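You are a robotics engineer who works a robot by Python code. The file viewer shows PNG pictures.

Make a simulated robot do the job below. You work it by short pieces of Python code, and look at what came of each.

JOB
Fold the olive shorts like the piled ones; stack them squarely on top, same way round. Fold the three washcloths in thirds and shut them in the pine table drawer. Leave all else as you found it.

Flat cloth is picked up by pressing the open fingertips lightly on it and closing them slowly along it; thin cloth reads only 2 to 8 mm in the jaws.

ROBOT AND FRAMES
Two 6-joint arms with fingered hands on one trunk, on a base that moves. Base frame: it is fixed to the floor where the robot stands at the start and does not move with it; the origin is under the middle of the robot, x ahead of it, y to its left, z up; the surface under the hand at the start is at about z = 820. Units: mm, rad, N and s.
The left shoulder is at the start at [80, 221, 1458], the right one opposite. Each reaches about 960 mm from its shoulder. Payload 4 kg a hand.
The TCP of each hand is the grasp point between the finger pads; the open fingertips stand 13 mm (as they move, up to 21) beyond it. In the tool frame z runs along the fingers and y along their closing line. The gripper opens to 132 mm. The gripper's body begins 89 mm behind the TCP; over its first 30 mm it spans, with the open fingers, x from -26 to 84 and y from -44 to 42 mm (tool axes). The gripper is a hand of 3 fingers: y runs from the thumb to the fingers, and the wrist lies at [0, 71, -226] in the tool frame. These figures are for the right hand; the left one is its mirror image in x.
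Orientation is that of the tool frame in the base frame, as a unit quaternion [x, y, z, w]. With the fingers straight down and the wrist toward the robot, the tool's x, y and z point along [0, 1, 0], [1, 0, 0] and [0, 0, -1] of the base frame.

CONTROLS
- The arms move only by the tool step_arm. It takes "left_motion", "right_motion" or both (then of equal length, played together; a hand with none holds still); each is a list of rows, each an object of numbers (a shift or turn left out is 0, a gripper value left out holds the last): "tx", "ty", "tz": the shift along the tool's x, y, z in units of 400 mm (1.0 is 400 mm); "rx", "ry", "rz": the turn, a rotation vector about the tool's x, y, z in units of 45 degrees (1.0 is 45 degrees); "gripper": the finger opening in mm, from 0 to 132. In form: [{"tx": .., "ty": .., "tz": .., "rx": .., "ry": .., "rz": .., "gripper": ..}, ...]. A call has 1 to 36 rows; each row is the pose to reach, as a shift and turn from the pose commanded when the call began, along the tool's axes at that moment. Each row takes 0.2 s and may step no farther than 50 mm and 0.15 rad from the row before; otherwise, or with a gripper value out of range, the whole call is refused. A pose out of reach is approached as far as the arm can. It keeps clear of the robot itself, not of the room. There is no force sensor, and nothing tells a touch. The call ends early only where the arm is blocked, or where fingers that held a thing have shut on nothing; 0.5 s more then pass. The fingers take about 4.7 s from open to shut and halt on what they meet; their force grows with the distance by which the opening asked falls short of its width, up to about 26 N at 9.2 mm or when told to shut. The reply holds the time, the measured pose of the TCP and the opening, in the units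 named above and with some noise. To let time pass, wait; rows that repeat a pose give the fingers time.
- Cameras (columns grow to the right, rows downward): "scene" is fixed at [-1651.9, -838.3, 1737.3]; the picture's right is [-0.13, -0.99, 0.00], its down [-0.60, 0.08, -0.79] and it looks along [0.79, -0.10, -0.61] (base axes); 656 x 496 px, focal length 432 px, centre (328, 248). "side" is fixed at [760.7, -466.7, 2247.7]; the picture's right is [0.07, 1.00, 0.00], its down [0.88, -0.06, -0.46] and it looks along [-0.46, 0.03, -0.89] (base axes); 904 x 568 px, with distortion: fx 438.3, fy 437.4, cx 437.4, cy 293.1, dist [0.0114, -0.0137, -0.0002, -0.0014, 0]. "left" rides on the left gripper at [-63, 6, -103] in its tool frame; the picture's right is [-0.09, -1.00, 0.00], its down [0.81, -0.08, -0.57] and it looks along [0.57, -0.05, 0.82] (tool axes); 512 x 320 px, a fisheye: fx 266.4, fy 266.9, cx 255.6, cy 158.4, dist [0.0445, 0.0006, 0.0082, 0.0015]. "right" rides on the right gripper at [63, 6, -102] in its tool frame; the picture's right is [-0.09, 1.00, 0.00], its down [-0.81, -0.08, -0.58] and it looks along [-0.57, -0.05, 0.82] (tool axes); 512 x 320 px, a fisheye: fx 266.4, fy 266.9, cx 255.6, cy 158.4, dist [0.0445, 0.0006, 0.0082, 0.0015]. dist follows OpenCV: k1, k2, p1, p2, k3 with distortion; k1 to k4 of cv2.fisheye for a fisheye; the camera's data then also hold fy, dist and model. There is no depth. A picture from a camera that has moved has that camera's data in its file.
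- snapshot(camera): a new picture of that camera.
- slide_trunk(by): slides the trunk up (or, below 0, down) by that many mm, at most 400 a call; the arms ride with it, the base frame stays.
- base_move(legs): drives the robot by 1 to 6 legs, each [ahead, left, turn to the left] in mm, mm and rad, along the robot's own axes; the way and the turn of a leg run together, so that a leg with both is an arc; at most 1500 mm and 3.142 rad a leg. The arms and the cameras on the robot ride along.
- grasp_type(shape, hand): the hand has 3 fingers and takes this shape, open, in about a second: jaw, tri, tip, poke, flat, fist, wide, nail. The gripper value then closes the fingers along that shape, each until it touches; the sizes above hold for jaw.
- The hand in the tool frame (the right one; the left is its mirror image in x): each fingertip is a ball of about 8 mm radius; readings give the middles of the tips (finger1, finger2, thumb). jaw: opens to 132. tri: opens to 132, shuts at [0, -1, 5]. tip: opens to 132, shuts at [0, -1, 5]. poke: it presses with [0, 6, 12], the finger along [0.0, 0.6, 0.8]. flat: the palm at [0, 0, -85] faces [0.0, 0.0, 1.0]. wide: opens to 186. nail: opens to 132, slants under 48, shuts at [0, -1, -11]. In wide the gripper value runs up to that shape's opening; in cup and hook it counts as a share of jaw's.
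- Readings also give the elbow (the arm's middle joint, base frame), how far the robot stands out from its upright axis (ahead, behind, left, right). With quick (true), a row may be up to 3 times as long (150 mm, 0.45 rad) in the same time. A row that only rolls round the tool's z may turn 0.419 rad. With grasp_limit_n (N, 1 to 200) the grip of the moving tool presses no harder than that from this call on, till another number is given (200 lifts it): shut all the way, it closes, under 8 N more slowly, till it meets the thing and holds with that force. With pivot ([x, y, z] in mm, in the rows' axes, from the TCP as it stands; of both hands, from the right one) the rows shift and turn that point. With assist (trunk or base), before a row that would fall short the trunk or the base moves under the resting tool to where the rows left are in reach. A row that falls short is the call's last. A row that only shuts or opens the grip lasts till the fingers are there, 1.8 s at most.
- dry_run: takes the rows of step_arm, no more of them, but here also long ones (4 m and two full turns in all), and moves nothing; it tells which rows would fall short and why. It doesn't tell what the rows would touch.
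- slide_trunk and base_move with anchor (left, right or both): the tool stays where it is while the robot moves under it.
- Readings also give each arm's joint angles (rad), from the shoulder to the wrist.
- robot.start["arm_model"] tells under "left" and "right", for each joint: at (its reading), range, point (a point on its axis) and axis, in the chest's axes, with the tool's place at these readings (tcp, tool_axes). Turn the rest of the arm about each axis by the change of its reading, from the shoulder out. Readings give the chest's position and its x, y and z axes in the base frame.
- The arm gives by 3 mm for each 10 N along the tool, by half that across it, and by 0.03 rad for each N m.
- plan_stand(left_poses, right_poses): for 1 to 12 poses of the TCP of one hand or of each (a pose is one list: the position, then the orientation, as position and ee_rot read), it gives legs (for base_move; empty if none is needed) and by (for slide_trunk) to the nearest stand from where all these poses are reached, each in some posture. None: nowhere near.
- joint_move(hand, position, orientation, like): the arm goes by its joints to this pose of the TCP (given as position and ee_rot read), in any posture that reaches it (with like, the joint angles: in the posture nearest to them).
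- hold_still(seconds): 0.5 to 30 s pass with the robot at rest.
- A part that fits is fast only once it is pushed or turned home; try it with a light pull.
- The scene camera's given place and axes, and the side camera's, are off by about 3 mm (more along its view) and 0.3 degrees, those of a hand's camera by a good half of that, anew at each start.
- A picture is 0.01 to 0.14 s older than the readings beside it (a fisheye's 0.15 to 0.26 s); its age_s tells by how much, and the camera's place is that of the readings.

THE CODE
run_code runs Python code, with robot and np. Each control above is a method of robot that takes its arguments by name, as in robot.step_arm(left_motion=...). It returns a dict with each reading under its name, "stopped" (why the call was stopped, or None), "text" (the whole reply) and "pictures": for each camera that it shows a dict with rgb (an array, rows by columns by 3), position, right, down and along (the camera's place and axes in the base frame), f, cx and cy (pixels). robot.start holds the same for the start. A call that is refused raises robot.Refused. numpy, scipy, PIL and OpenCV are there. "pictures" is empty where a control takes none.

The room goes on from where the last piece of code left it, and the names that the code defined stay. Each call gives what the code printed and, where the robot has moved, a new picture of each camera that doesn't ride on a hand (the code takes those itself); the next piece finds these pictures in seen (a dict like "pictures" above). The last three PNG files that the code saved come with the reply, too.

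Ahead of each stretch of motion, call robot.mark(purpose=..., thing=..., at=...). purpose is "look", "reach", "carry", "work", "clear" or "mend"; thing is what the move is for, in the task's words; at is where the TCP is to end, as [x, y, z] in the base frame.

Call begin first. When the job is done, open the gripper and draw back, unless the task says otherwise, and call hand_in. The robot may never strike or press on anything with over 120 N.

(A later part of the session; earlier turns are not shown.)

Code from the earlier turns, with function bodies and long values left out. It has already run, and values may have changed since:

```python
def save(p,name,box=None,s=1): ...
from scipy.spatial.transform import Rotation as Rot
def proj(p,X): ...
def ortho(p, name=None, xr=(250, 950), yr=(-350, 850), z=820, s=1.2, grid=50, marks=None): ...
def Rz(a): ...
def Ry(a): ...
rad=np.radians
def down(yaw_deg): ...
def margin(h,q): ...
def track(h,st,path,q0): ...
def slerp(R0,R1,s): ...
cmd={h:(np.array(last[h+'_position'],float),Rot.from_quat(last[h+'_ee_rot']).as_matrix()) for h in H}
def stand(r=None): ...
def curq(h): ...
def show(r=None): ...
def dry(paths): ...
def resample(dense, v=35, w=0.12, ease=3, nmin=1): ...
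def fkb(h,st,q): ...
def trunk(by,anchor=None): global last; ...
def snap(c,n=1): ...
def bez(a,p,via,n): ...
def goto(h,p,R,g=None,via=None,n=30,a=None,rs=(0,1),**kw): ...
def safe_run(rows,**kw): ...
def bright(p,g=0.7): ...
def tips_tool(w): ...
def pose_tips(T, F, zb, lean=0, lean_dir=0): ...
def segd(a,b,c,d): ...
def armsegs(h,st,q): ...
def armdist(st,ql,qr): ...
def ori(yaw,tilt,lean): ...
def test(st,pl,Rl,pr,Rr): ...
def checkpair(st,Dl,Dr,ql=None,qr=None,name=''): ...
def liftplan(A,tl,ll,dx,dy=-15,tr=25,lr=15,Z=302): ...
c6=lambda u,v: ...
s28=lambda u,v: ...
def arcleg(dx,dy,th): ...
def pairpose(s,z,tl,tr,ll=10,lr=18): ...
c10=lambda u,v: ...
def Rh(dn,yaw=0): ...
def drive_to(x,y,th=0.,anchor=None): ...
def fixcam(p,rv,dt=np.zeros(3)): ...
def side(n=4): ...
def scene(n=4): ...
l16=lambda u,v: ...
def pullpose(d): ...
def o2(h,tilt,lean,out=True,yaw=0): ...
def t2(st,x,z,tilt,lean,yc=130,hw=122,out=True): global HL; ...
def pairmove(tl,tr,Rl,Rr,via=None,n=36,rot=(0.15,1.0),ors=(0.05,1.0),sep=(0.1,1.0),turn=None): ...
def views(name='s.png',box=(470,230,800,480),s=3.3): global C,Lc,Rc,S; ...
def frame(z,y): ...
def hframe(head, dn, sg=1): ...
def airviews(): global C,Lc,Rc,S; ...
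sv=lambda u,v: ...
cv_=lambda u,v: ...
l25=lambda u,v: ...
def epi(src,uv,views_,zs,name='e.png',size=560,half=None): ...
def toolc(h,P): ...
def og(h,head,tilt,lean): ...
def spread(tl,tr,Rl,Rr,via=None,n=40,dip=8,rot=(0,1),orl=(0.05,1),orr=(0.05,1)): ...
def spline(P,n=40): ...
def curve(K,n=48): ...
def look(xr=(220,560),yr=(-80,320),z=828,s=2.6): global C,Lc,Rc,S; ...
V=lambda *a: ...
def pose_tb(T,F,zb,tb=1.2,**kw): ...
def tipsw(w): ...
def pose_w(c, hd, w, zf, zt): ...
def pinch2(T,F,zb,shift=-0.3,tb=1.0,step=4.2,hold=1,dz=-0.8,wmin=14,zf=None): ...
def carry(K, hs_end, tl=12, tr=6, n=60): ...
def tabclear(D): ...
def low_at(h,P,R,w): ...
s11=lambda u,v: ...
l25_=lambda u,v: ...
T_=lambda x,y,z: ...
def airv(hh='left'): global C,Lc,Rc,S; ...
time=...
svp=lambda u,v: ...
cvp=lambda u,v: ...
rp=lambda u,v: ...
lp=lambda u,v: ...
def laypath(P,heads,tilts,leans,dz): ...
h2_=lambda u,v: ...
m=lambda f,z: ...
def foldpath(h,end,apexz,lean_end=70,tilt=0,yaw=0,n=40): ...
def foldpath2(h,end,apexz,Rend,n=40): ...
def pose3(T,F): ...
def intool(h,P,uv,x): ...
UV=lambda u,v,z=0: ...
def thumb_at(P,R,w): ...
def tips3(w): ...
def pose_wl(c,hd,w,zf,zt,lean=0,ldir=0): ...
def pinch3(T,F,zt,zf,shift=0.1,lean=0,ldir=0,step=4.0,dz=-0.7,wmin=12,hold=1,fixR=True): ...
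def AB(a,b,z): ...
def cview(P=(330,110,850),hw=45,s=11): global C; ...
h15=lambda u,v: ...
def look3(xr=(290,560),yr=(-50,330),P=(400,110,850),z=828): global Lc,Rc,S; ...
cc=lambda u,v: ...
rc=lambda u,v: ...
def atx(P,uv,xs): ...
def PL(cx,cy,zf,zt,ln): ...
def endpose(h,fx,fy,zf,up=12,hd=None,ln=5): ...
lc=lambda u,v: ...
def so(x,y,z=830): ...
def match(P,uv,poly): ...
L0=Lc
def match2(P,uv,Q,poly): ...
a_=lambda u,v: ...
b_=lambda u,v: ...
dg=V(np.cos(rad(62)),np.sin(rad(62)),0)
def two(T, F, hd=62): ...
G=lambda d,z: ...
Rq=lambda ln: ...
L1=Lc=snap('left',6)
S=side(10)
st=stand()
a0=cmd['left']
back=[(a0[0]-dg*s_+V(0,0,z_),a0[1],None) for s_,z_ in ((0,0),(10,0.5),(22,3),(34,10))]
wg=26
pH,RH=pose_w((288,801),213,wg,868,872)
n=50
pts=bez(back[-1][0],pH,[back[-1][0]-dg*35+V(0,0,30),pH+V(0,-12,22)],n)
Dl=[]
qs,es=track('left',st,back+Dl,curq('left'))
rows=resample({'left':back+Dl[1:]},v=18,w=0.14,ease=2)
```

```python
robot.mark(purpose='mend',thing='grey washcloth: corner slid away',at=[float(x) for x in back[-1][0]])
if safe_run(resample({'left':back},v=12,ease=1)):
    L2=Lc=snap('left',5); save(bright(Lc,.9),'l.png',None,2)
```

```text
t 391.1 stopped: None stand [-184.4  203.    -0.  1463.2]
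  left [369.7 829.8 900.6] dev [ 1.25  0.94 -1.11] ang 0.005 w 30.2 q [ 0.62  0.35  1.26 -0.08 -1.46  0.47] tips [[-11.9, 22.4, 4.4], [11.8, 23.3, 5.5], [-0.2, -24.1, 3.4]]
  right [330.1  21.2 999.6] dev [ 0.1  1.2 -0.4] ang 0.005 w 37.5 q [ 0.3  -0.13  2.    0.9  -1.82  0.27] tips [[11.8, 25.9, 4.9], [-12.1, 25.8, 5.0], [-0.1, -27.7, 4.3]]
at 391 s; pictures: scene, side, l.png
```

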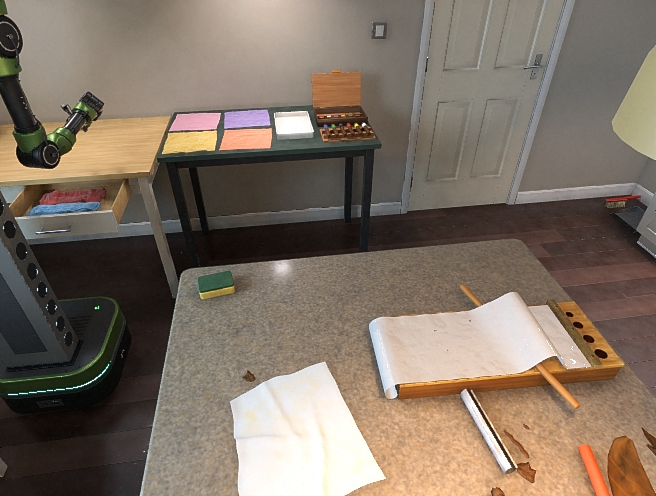

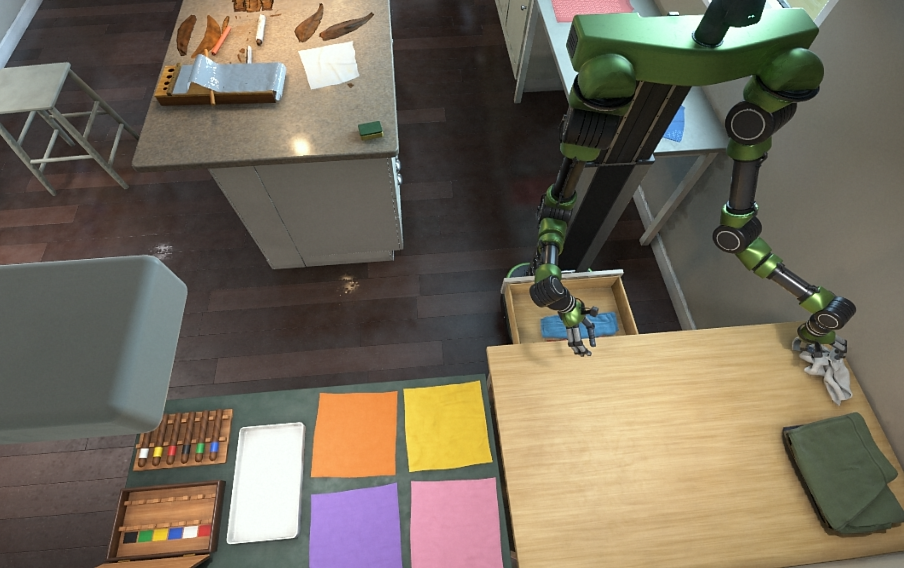

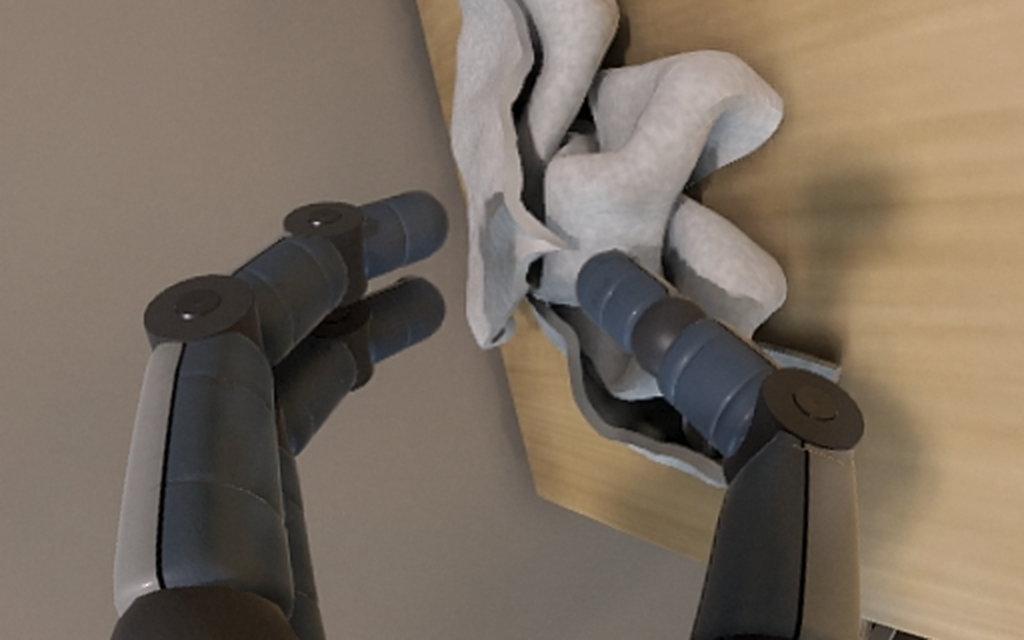

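```python
robot.mark(purpose='reach',thing='grey washcloth: hem beside the near corner',at=[294.,803.,837.])
rows=resample({'left':Dl},v=18,w=0.145,ease=2); print(len(rows['left']))
if safe_run(rows):
    L3=Lc=snap('left',5); save(bright(Lc,.9),'l.png',None,2)
    rim3=[V(327,785,830),V(317,790,829),V(307,794,831),V(300,797,837),V(293,803,839.4),V(289,813,842),V(292,818,848)]
    print(proj(Lc,rim3).round()*2)
```

```text
21
t 395.9 stopped: None stand [-184.4  203.    -0.  1463.2]
  left [289.1 801.8 881. ] dev [ 1.44  1.02 -0.17] ang 0.006 w 26.6 q [ 0.8   0.23  1.45  0.19 -0.95  2.86] tips [[-11.9, 21.3, 4.7], [12.6, 21.1, 4.8], [0.4, -21.4, 3.5]]
  right [330.2  21.4 999.6] dev [ 0.2  1.4 -0.4] ang 0.007 w 37.5 q [ 0.3  -0.13  2.    0.9  -1.82  0.27] tips [[11.8, 25.9, 4.9], [-12.1, 25.8, 5.0], [-0.1, -27.7, 4.3]]
[[558. 294.]
 [546. 268.]
 [530. 246.]
 [520. 236.]
 [516. 214.]
 [526. 184.]
 [548. 184.]]
at 396 s; pictures: scene, side, l.png
```

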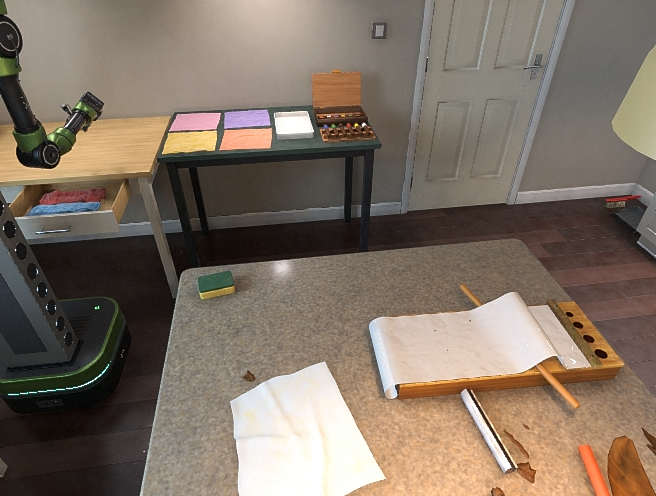

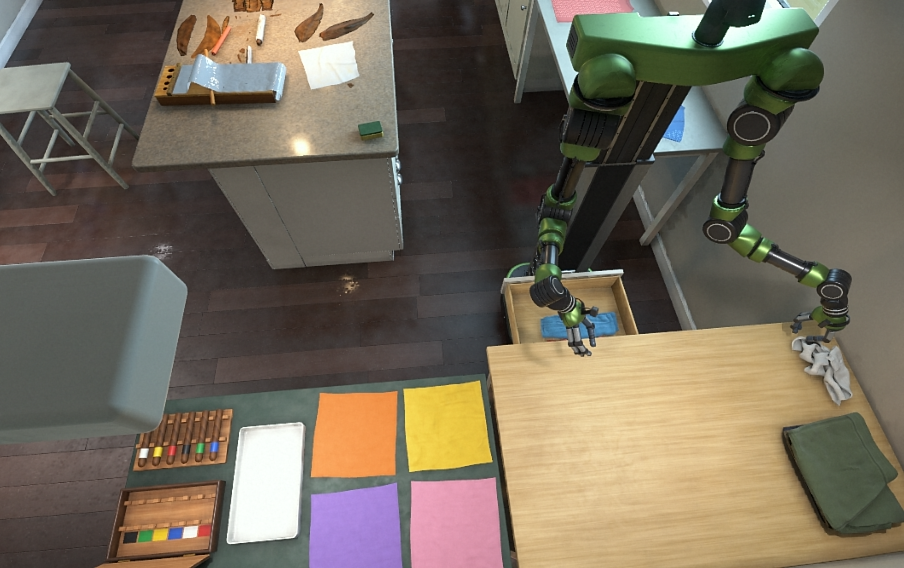

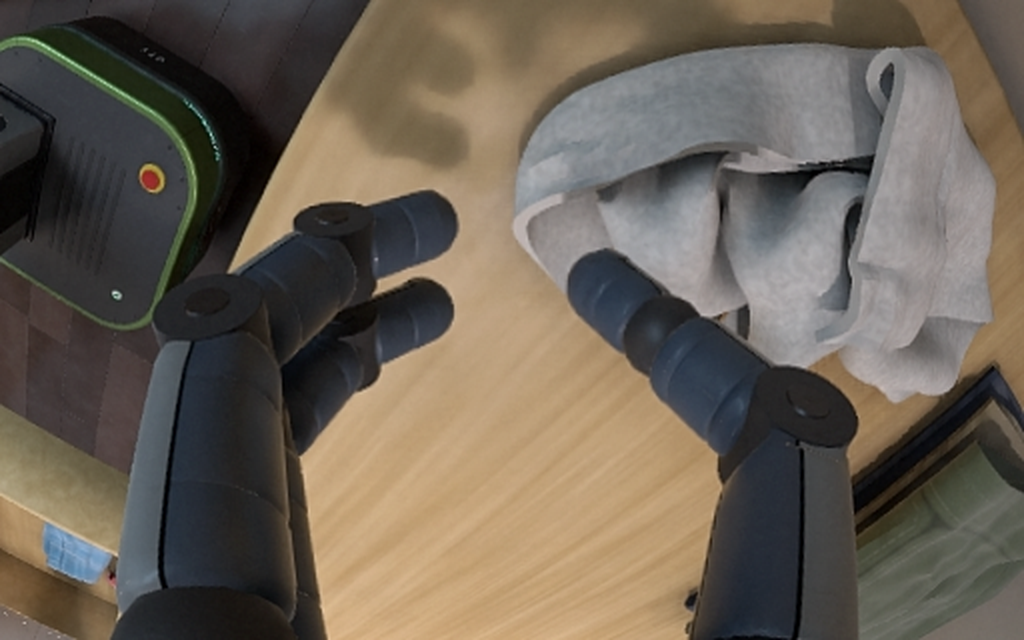

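```python
a_=lambda u,v:(170+u/6-.5,10+v/6-.5)
rim0=[a_(*u) for u in ((703,385),(706,470),(690,570),(660,670),(610,735),(540,762),(440,752),(330,738),(220,705))]
for uv in ((563,292),(546,272),(528,250),(520,228),(524,212),(545,200),(570,193),(600,186),(660,165)): print(uv,match2(L3,h2_(*uv),L0,rim0))
lobe0=[a_(*u) for u in ((565,270),(530,345),(465,410),(470,480),(495,570),(515,660),(535,710))]
for uv in ((597,197),(608,228),(620,252)): print('lobe',uv,match2(L3,h2_(*uv),L0,lobe0))
save(bright(L3,.8),'l.png',(240,50,380,170),7)
```

```text
(563, 292) (array([302.4, 806. , 877.5]), 0.14)
(546, 272) (array([317.6, 788.9, 829.3]), 0.04)
(528, 250) (array([305.6, 793.6, 834.1]), 0.07)
(520, 228) (array([291.8, 804.9, 853.9]), 0.01)
(524, 212) (array([297.4, 802.1, 830.8]), 0.0)
(545, 200) (array([292.6, 814.8, 852.1]), 0.01)
(570, 193) (array([316.5, 809. , 799.8]), 0.1)
(600, 186) (array([299. , 827.9, 858.2]), 0.18)
(660, 165) (array([305.7, 842.3, 861.7]), 0.05)
lobe (597, 197) (array([310., 821., 836.]), 0.09)
lobe (608, 228) (array([318.3, 816.3, 839.6]), 0.11)
lobe (620, 252) (array([325.3, 813.3, 842.5]), 0.08)
at 396 s; pictures: l.png
```

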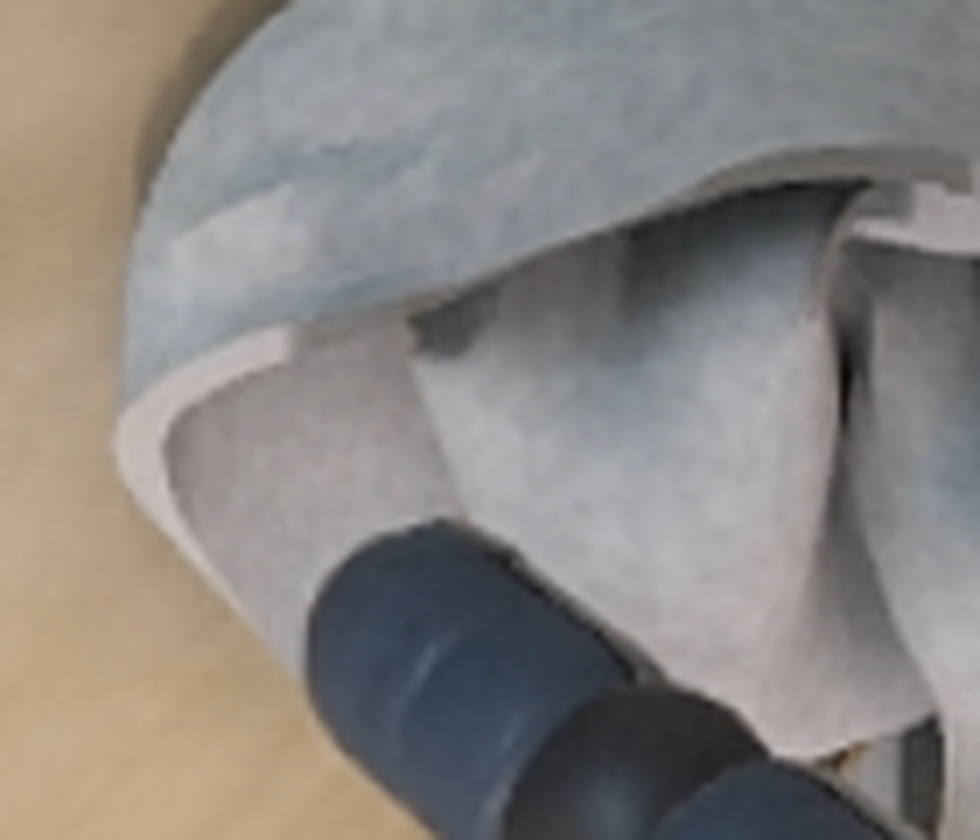

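```python
hd_=V(np.cos(rad(213)),np.sin(rad(213)),0); T0=V(305.5,809.5,0)
def gp(T,w,zf,zt): 
    c=T+hd_*(w+16.5)/2; return pose_w(c[:2],213,w,zf,zt)
dn_=[gp(T0+hd_*1.5,26,852,855)+(None,),gp(T0+hd_*1.5,26,838,841)+(None,),gp(T0,26,828,830.5)+(None,),gp(T0,26,822.3,824.6)+(None,)]
cl=[]
for i,w_ in enumerate((22,18,14,10,6,3,0,0,0)):
    we=max(w_+3,6); cl.append(gp(T0+hd_*min(8,1.6*(i+1)),we,822.3,824.4)+(w_,))
if safe_run({'left':dn_+cl}):
    Lc=snap('left',5); save(bright(Lc,.85),'l.png',None,2)
```

```text
t 398.7 stopped: None stand [-184.3  203.    -0.  1463.2]
  left [290.8 799.8 833.5] dev [1.63 0.9  0.4 ] ang 0.006 w 5.9 q [ 0.79  0.28  1.25  0.18 -0.87  2.85] tips [[-12.1, 8.0, 4.1], [11.8, 4.9, 3.1], [0.7, -5.9, 1.0]]
  right [330.   21.1 999.7] dev [ 0.   1.1 -0.3] ang 0.007 w 37.5 q [ 0.3  -0.13  2.    0.9  -1.82  0.27] tips [[11.8, 25.9, 4.9], [-12.1, 25.8, 5.0], [-0.1, -27.7, 4.3]]
at 399 s; pictures: scene, side, l.png
```

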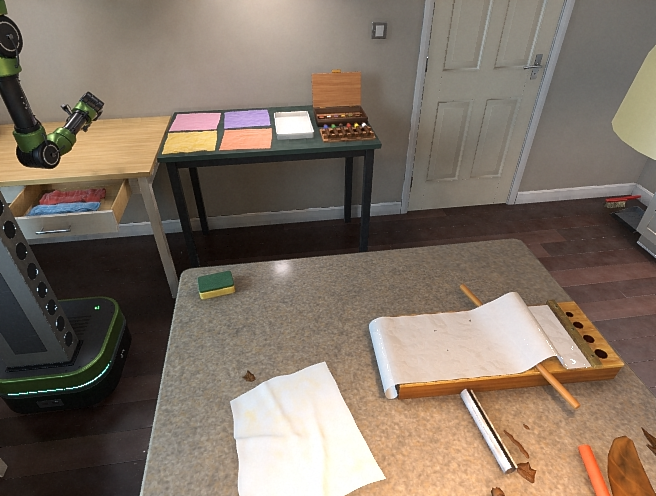

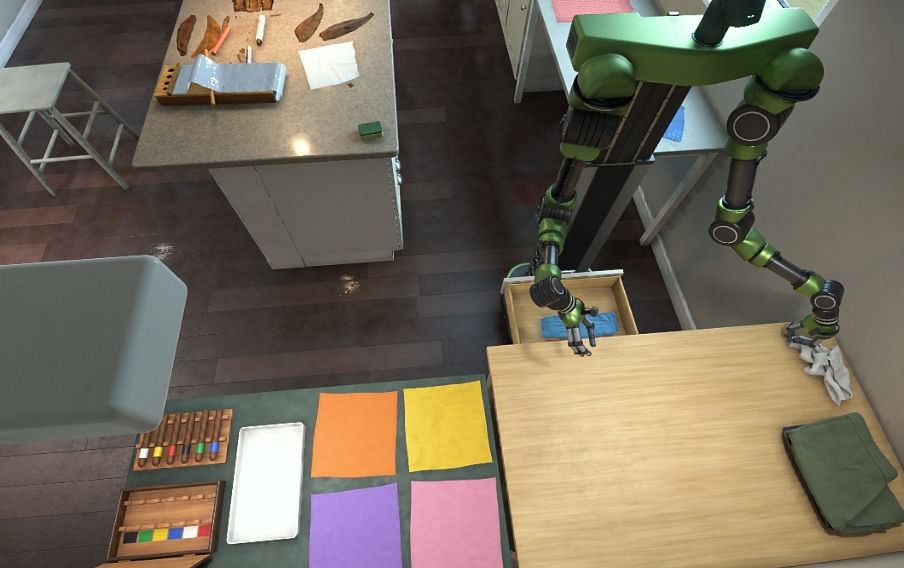

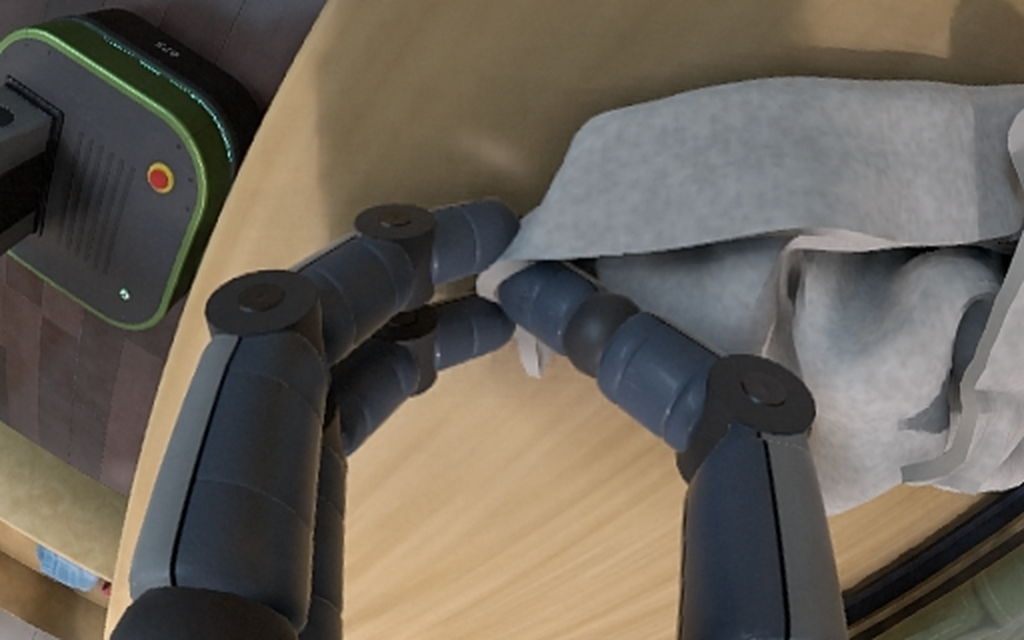

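```python
a0=cmd['left']; n=60
pT=V(390,270,1228)
pts=bez(a0[0],pT,[a0[0]+V(10,-10,330),pT+V(-20,260,10)],n)
Dl=[]
for i,p_ in enumerate(pts):
    s=i/n; f=np.clip((s-0.08)/0.92,0,1); hd=213+(-25-213)*f
    g=np.clip((s-0.25)/0.75,0,1); ln=56*np.sin(g*np.pi/2)
    az=rad(np.interp(s,[0,0.4,1],[40,35,-12])); ax=V(np.sin(az),-np.cos(az),0)
    R_=Rot.from_rotvec(ax*rad(ln)).as_matrix()@down(hd); R_=slerp(a0[1],R_,min(1,s/0.06)); Dl.append((p_,R_,None))
qs,es=track('left',st,Dl,curq('left')); print(es.max(),qs[-1],np.min([margin('left',q) for q in qs],0))
print([d[0].round().tolist() for d in Dl[::6]])
ql,qr,ok=checkpair(st,Dl,[cmd['right']+(None,)]*len(Dl))
rows=resample({'left':Dl},v=38,w=0.145,ease=3); print(len(rows['left'])); print(dry(rows))
```

```text
0.6955060749011758 [-0.39  0.39  2.33 -0.3  -2.01 -0.22] [1.06 1.39 0.11 2.01 0.   0.1 ]
[[289.0, 799.0, 833.0], [294.0, 789.0, 925.0], [302.0, 765.0, 1002.0], [312.0, 729.0, 1066.0], [323.0, 683.0, 1118.0], [336.0, 628.0, 1158.0], [349.0, 566.0, 1188.0], [361.0, 497.0, 1209.0], [373.0, 424.0, 1222.0], [383.0, 348.0, 1228.0], [390.0, 270.0, 1228.0]]
 errL 0.696 errR 0.000 marL [1.06 1.39 0.11 2.01 0.   0.1 ] marR [1.56 1.01 0.56 1.96 0.17 2.73] dist 407
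33
left hand would fall short: row 16, 17, 18, 19, 20, 21, 22, 23, 24, 25, 26, 27, 28, 29, 30, 31, 32, 33 (row 16: joint 5 at its end (1 is at the shoulder); short by 7.0 mm and 0.052 rad; no clear posture reaches the last pose from here; it does with the base -200.0 mm ahead and 0.0 to the left; it does with the tool turned by [-0.087, -0.244, -0.052] rad about the base axes; with assist the robot looks for a place from which the rows are in reach)
left fingertips at the last pose, as now bent (base frame): [[393.0, 257.0, 1229.0], [399.0, 280.0, 1232.0], [388.0, 273.0, 1222.0]]
at 399 s; pictures: scene, side
```

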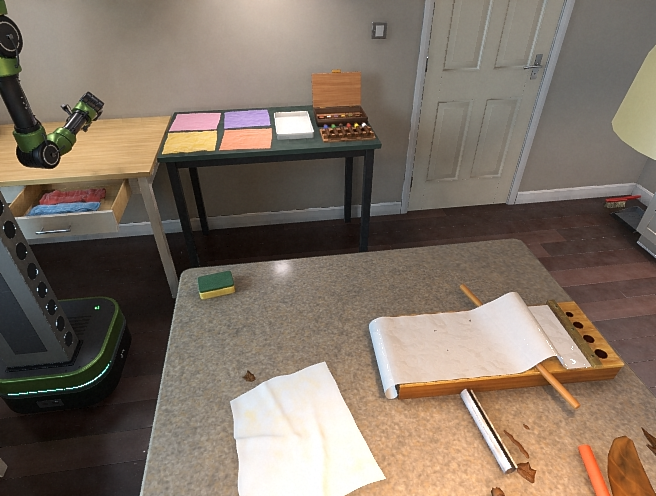

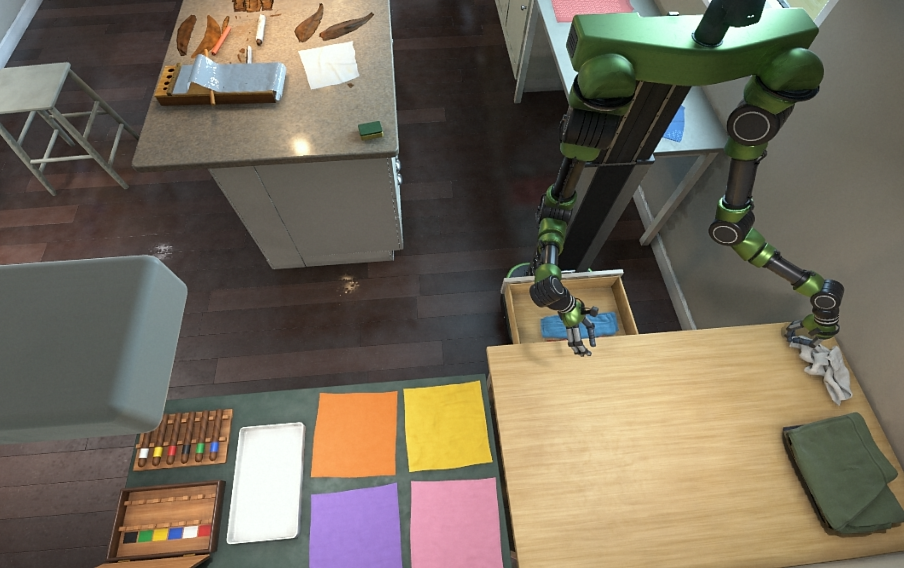

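```python
def hangpath(a0,pT,lnE=62,hdE=-25):
    n=60; pts=bez(a0[0],pT,[a0[0]+V(15,-15,220),pT+V(-30,260,5)],n); D=[]
    for i,p_ in enumerate(pts):
        s=i/n; hd=213+(hdE-213)*s
        g=np.clip((s-0.1)/0.9,0,1); ln=lnE*np.sin(g*np.pi/2)
        az=rad(np.interp(s,[0,0.4,1],[40,35,-12])); ax=V(np.sin(az),-np.cos(az),0)
        R_=Rot.from_rotvec(ax*rad(ln)).as_matrix()@down(hd); R_=slerp(a0[1],R_,min(1,s/0.06)); D.append((p_,R_,None))
    return D
st2=np.array(st,float); st2[3]+=112
a1=(cmd['left'][0]+V(0,0,112),cmd['left'][1])
for pT,lnE in ((V(440,280,1222),62),(V(440,280,1222),70),(V(470,290,1222),66)):
    Dl=hangpath(a1,pT,lnE); qs,es=track('left',st2,Dl,curq('left')); print(pT,lnE,es.max().round(3),qs[-1],np.min([margin('left',q) for q in qs],0))
```

```text
[ 440.  280. 1222.] 62 0.001 [-0.32  0.16  2.06 -0.19 -1.85 -0.12] [1.03 1.22 0.39 2.11 0.1  0.15]
[ 440.  280. 1222.] 70 0.001 [-0.32  0.08  2.09 -0.2  -1.65 -0.09] [1.03 1.14 0.36 2.1  0.26 0.15]
[ 470.  290. 1222.] 66 0.001 [-0.27  0.18  2.   -0.18 -1.72 -0.14] [1.03 1.24 0.45 2.11 0.19 0.15]
at 399 s; pictures: none, as the robot has not moved
```

```python
robot.mark(purpose='carry',thing='grey washcloth: lift it to hang open',at=[450.,285.,1222.])
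trunk(112); st=stand(); print(st)
Lc=snap('left',4); save(bright(Lc,.85),'l.png',None,2)
```

```text
t 400.6 stopped: None stand [-184.4  203.    -0.  1575.1]
  left [290.  800.3 943.3] dev [0. 0. 0.] ang 0.0 w 5.6 q [ 0.79  0.28  1.24  0.18 -0.86  2.85] tips [[-12.1, 8.0, 4.1], [11.8, 4.9, 3.1], [0.7, -5.9, 1.0]]
  right [ 330.1   20.9 1110.7] dev [0. 0. 0.] ang 0.0 w 37.5 q [ 0.3  -0.13  1.99  0.9  -1.82  0.27] tips [[11.8, 25.9, 4.9], [-12.1, 25.8, 5.0], [-0.1, -27.7, 4.3]]
(-184.4, 203.0, -0.004, 1575.1)
at 401 s; pictures: scene, side, l.png
```

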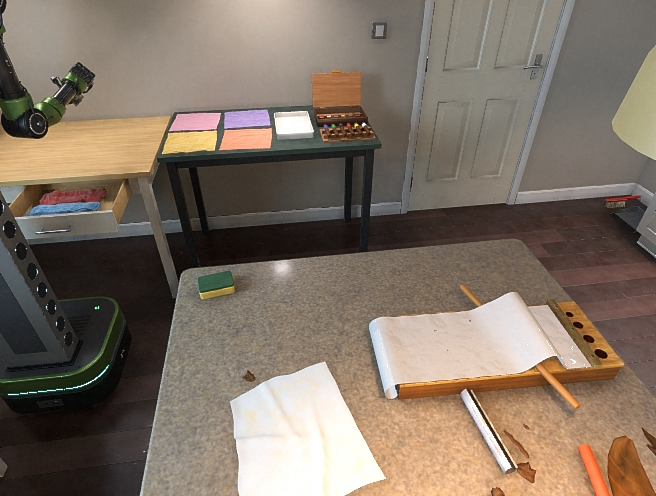

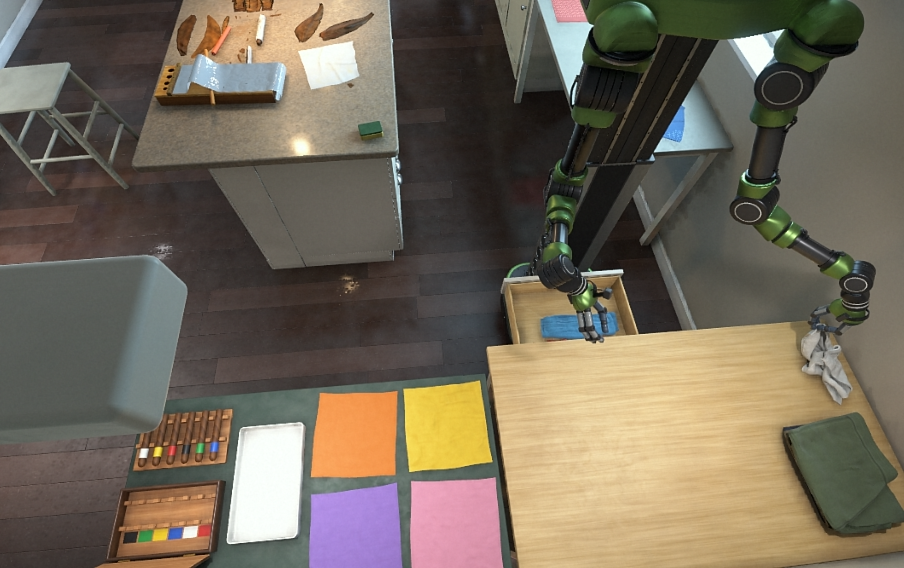

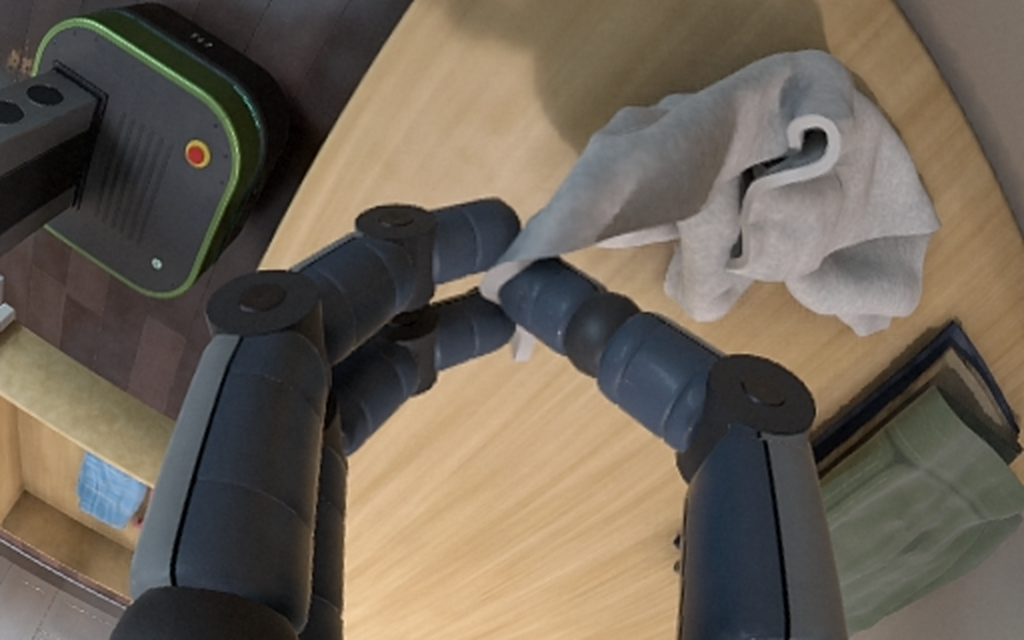

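```python
Dl=hangpath(cmd['left'],V(450,285,1222),65)
ql,qr,ok=checkpair(st,Dl,[cmd['right']+(None,)]*len(Dl))
rows=resample({'left':Dl},v=30,w=0.135,ease=4); print(len(rows['left']))
if ok and safe_run(rows):
    time.sleep(1.0); airv('left')
```

```text
errL 0.001 errR 0.000 marL [1.03 1.22 0.4  2.11 0.16 0.16] marR [1.57 1.01 0.56 1.96 0.18 2.73] dist 310
34
NOT RUN: left hand would fall short: row 26 (row 26: joint 6 at its end (1 is at the shoulder); short by 17.0 mm and 3.718 rad; another posture of the arm reaches the last pose; with assist the robot looks for a place from which the rows are in reach)
left fingertips at the last pose, as now bent (base frame): [[454.0, 270.0, 1224.0], [460.0, 293.0, 1227.0], [450.0, 286.0, 1216.0]]
at 401 s; pictures: scene, side
```

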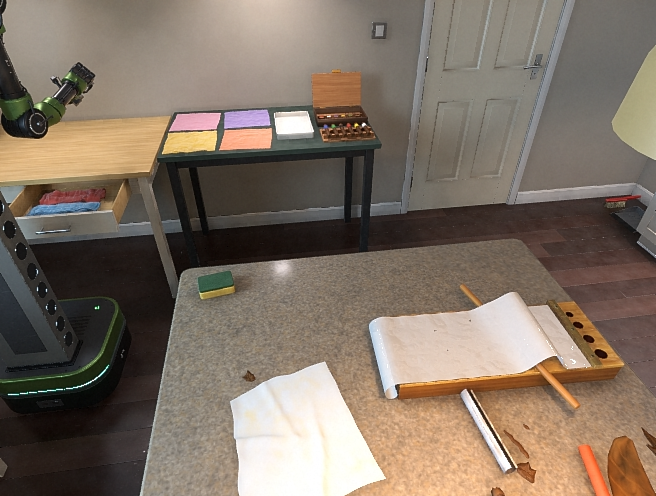

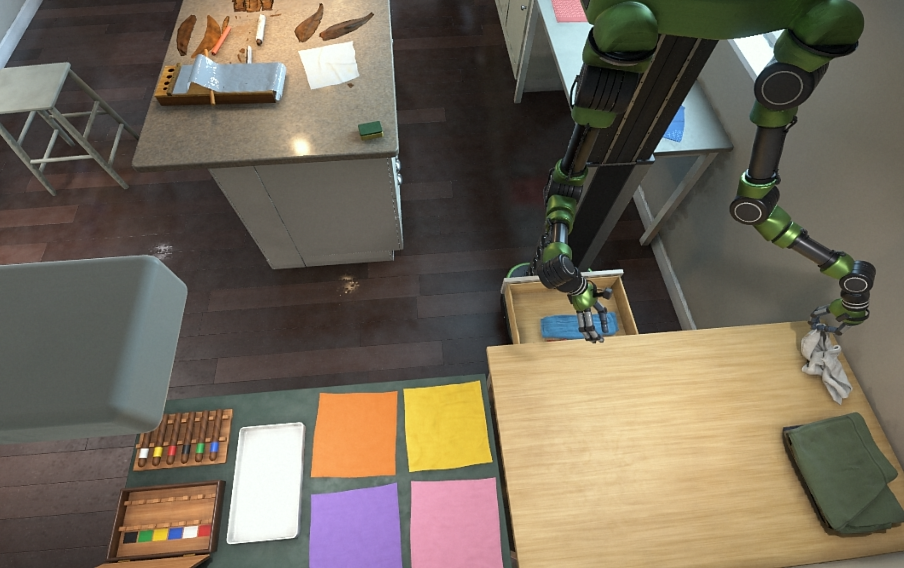

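```python
def mkrows(h,path):
    p0,R0=cmd[h]; rows=[]; prev=np.zeros(3)
    for w in path:
        t=R0.T@(w[0]-p0)/400; rv=Rot.from_matrix(R0.T@w[1]).as_rotvec(); a=np.linalg.norm(rv)
        if a>1:
            alt=rv*(1-2*np.pi/a)
            if np.linalg.norm(alt-prev)<np.linalg.norm(rv-prev): rv=alt
        prev=rv; rv=rv/(np.pi/4)
        row=dict(tx=t[0],ty=t[1],tz=t[2],rx=rv[0],ry=rv[1],rz=rv[2]); row={k:float(v) for k,v in row.items()}
        if len(w)>2 and w[2] is not None: row['gripper']=float(w[2])
        rows.append(row)
    return rows
rr=mkrows('left',rows['left']); A_=np.array([[r['rx'],r['ry'],r['rz']] for r in rr])*np.pi/4; print(np.linalg.norm(np.diff(A_,axis=0),axis=1).max())
try:
    if safe_run(rows): time.sleep(1.0); airv('left')
except robot.Refused as e: print('refused',e)
```

```text
0.15320228138976796
t 408.7 stopped: None stand [-184.4  203.    -0.  1575. ]
  left [ 451.9  283.8 1222.2] dev [ 1.9 -1.2  0.2] ang 0.005 w 4.8 q [-0.3   0.17  2.03 -0.19 -1.76 -0.13] tips [[-12.1, 5.0, 3.9], [11.8, 4.9, 3.1], [0.1, -4.3, -0.5]]
  right [ 330.2   19.6 1111.4] dev [ 0.1 -1.3  0.7] ang 0.002 w 37.5 q [ 0.3  -0.13  2.    0.9  -1.82  0.27] tips [[11.8, 25.9, 4.9], [-12.1, 25.8, 5.0], [-0.1, -27.7, 4.3]]
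at 410 s; pictures: scene, side, s.png, l.png, r.png
```

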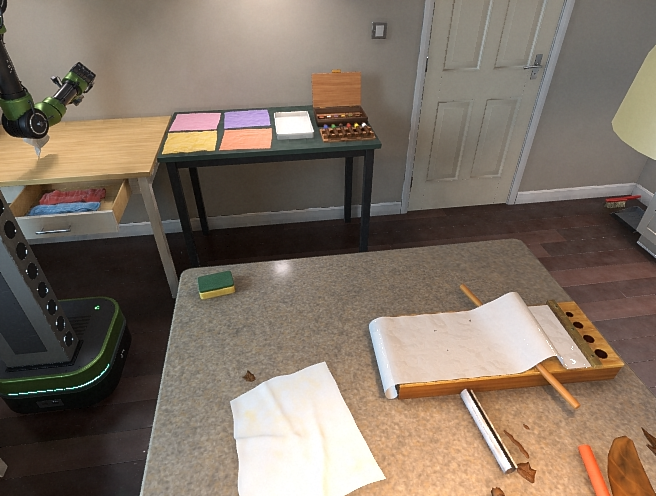

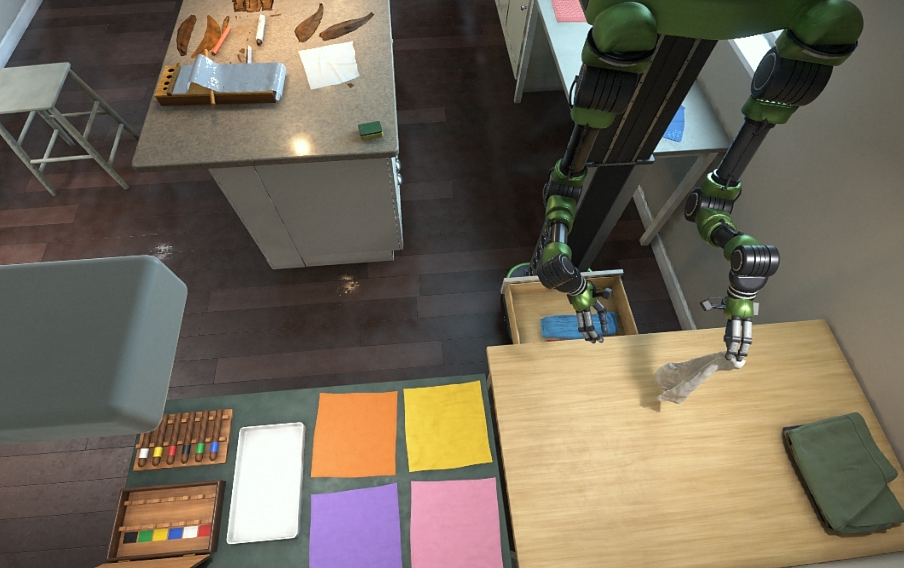

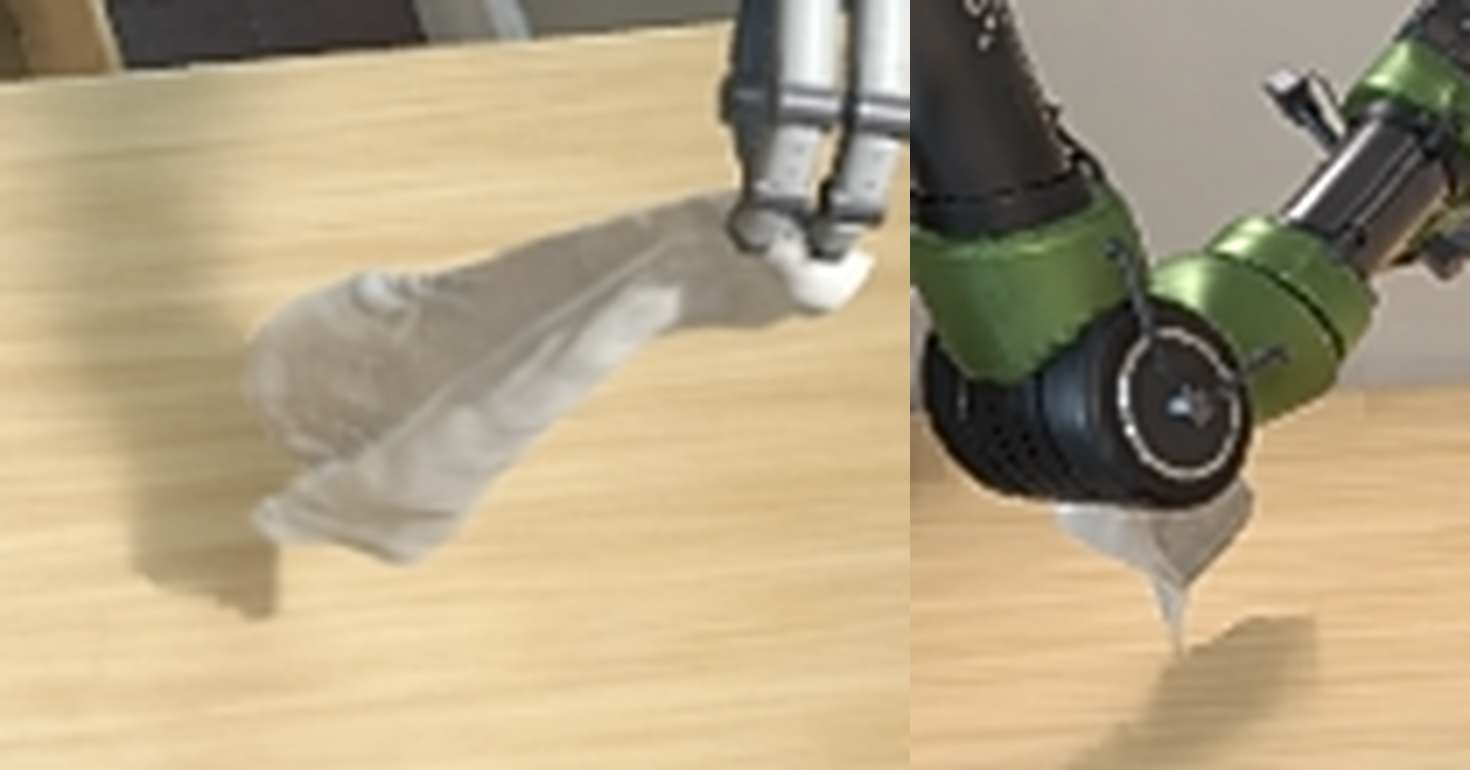

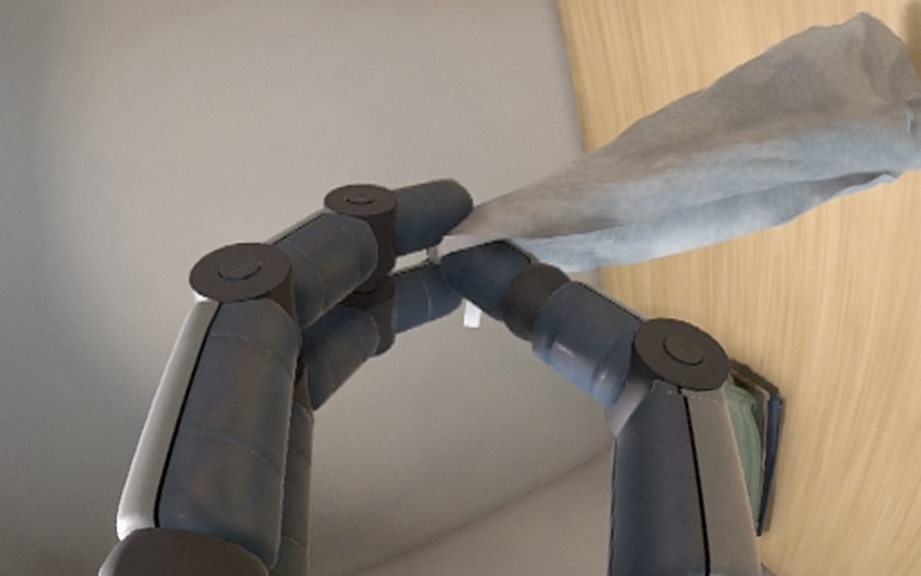

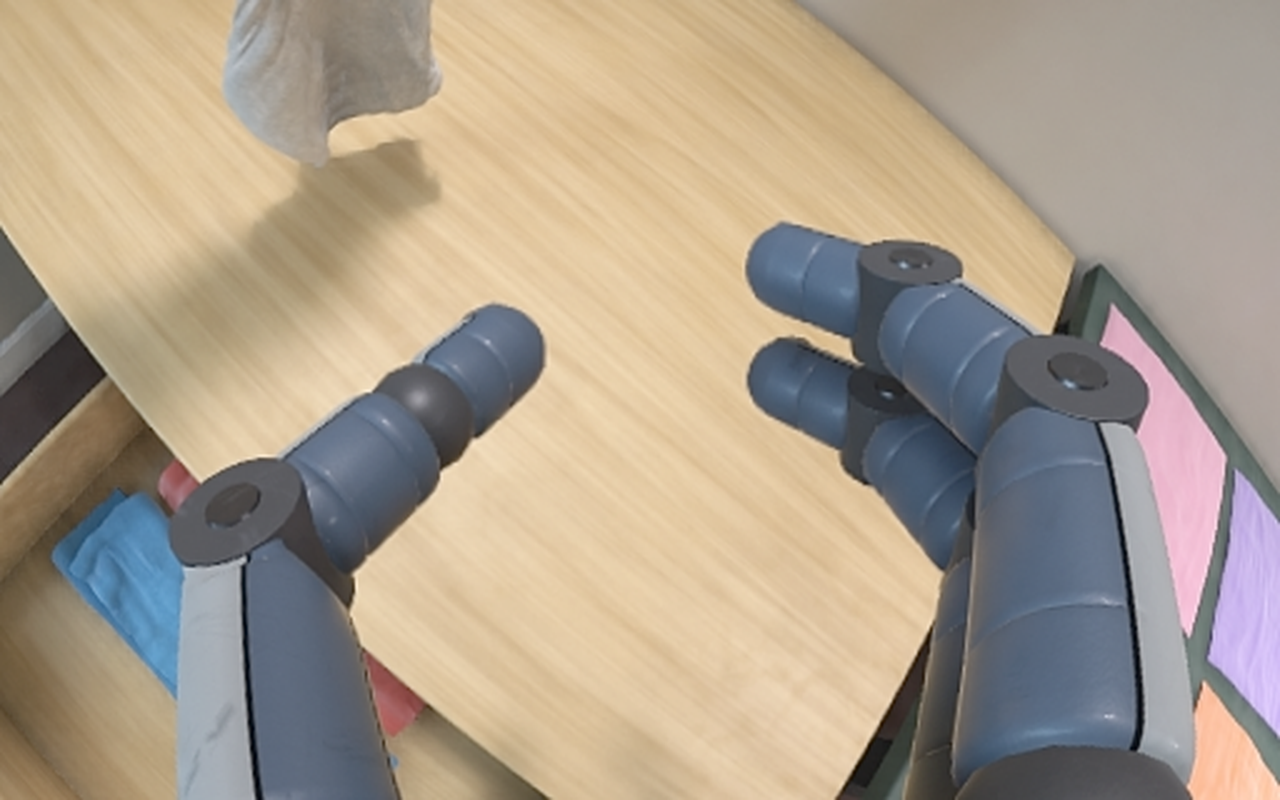

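```python
pw=V(335,190,1010); Rw=hframe(42,6,-1)
Dr=goto('right',pw,Rw,g=34,n=30)
ql,qr,ok=checkpair(st,[cmd['left']+(None,)]*len(Dr),Dr)
robot.mark(purpose='reach',thing='grey washcloth: second corner of the held hem',at=[420.,280.,985.])
if ok and safe_run(resample({'right':Dr},v=35,w=0.13,ease=3)): airv('left')
```

```text
right lean 0 err 0.001 q [-0.02 -0.07  1.25  1.55 -1.4  -0.3 ] margins [1.59 0.98 0.61 1.37 0.24 2.75] OK
 errL 0.000 errR 0.001 marL [1.57 1.3  0.52 2.68 0.24 2.88] marR [1.57 0.98 0.56 1.31 0.18 2.7 ] dist 258
t 413.4 stopped: None stand [-184.4  203.    -0.  1575. ]
  left [ 451.8  284.3 1222.2] dev [ 1.8 -0.7  0.2] ang 0.006 w 4.8 q [-0.3   0.17  2.03 -0.19 -1.76 -0.13] tips [[-12.1, 5.0, 3.9], [11.8, 4.9, 3.1], [0.1, -4.3, -0.5]]
  right [ 334.9  190.  1011.2] dev [-0.1  0.   1.2] ang 0.006 w 32.5 q [-0.02 -0.06  1.25  1.55 -1.39 -0.31] tips [[12.0, 24.9, 4.8], [-12.2, 24.4, 5.0], [0.8, -25.5, 4.9]]
at 413 s; pictures: scene, side, s.png, l.png, r.png
```

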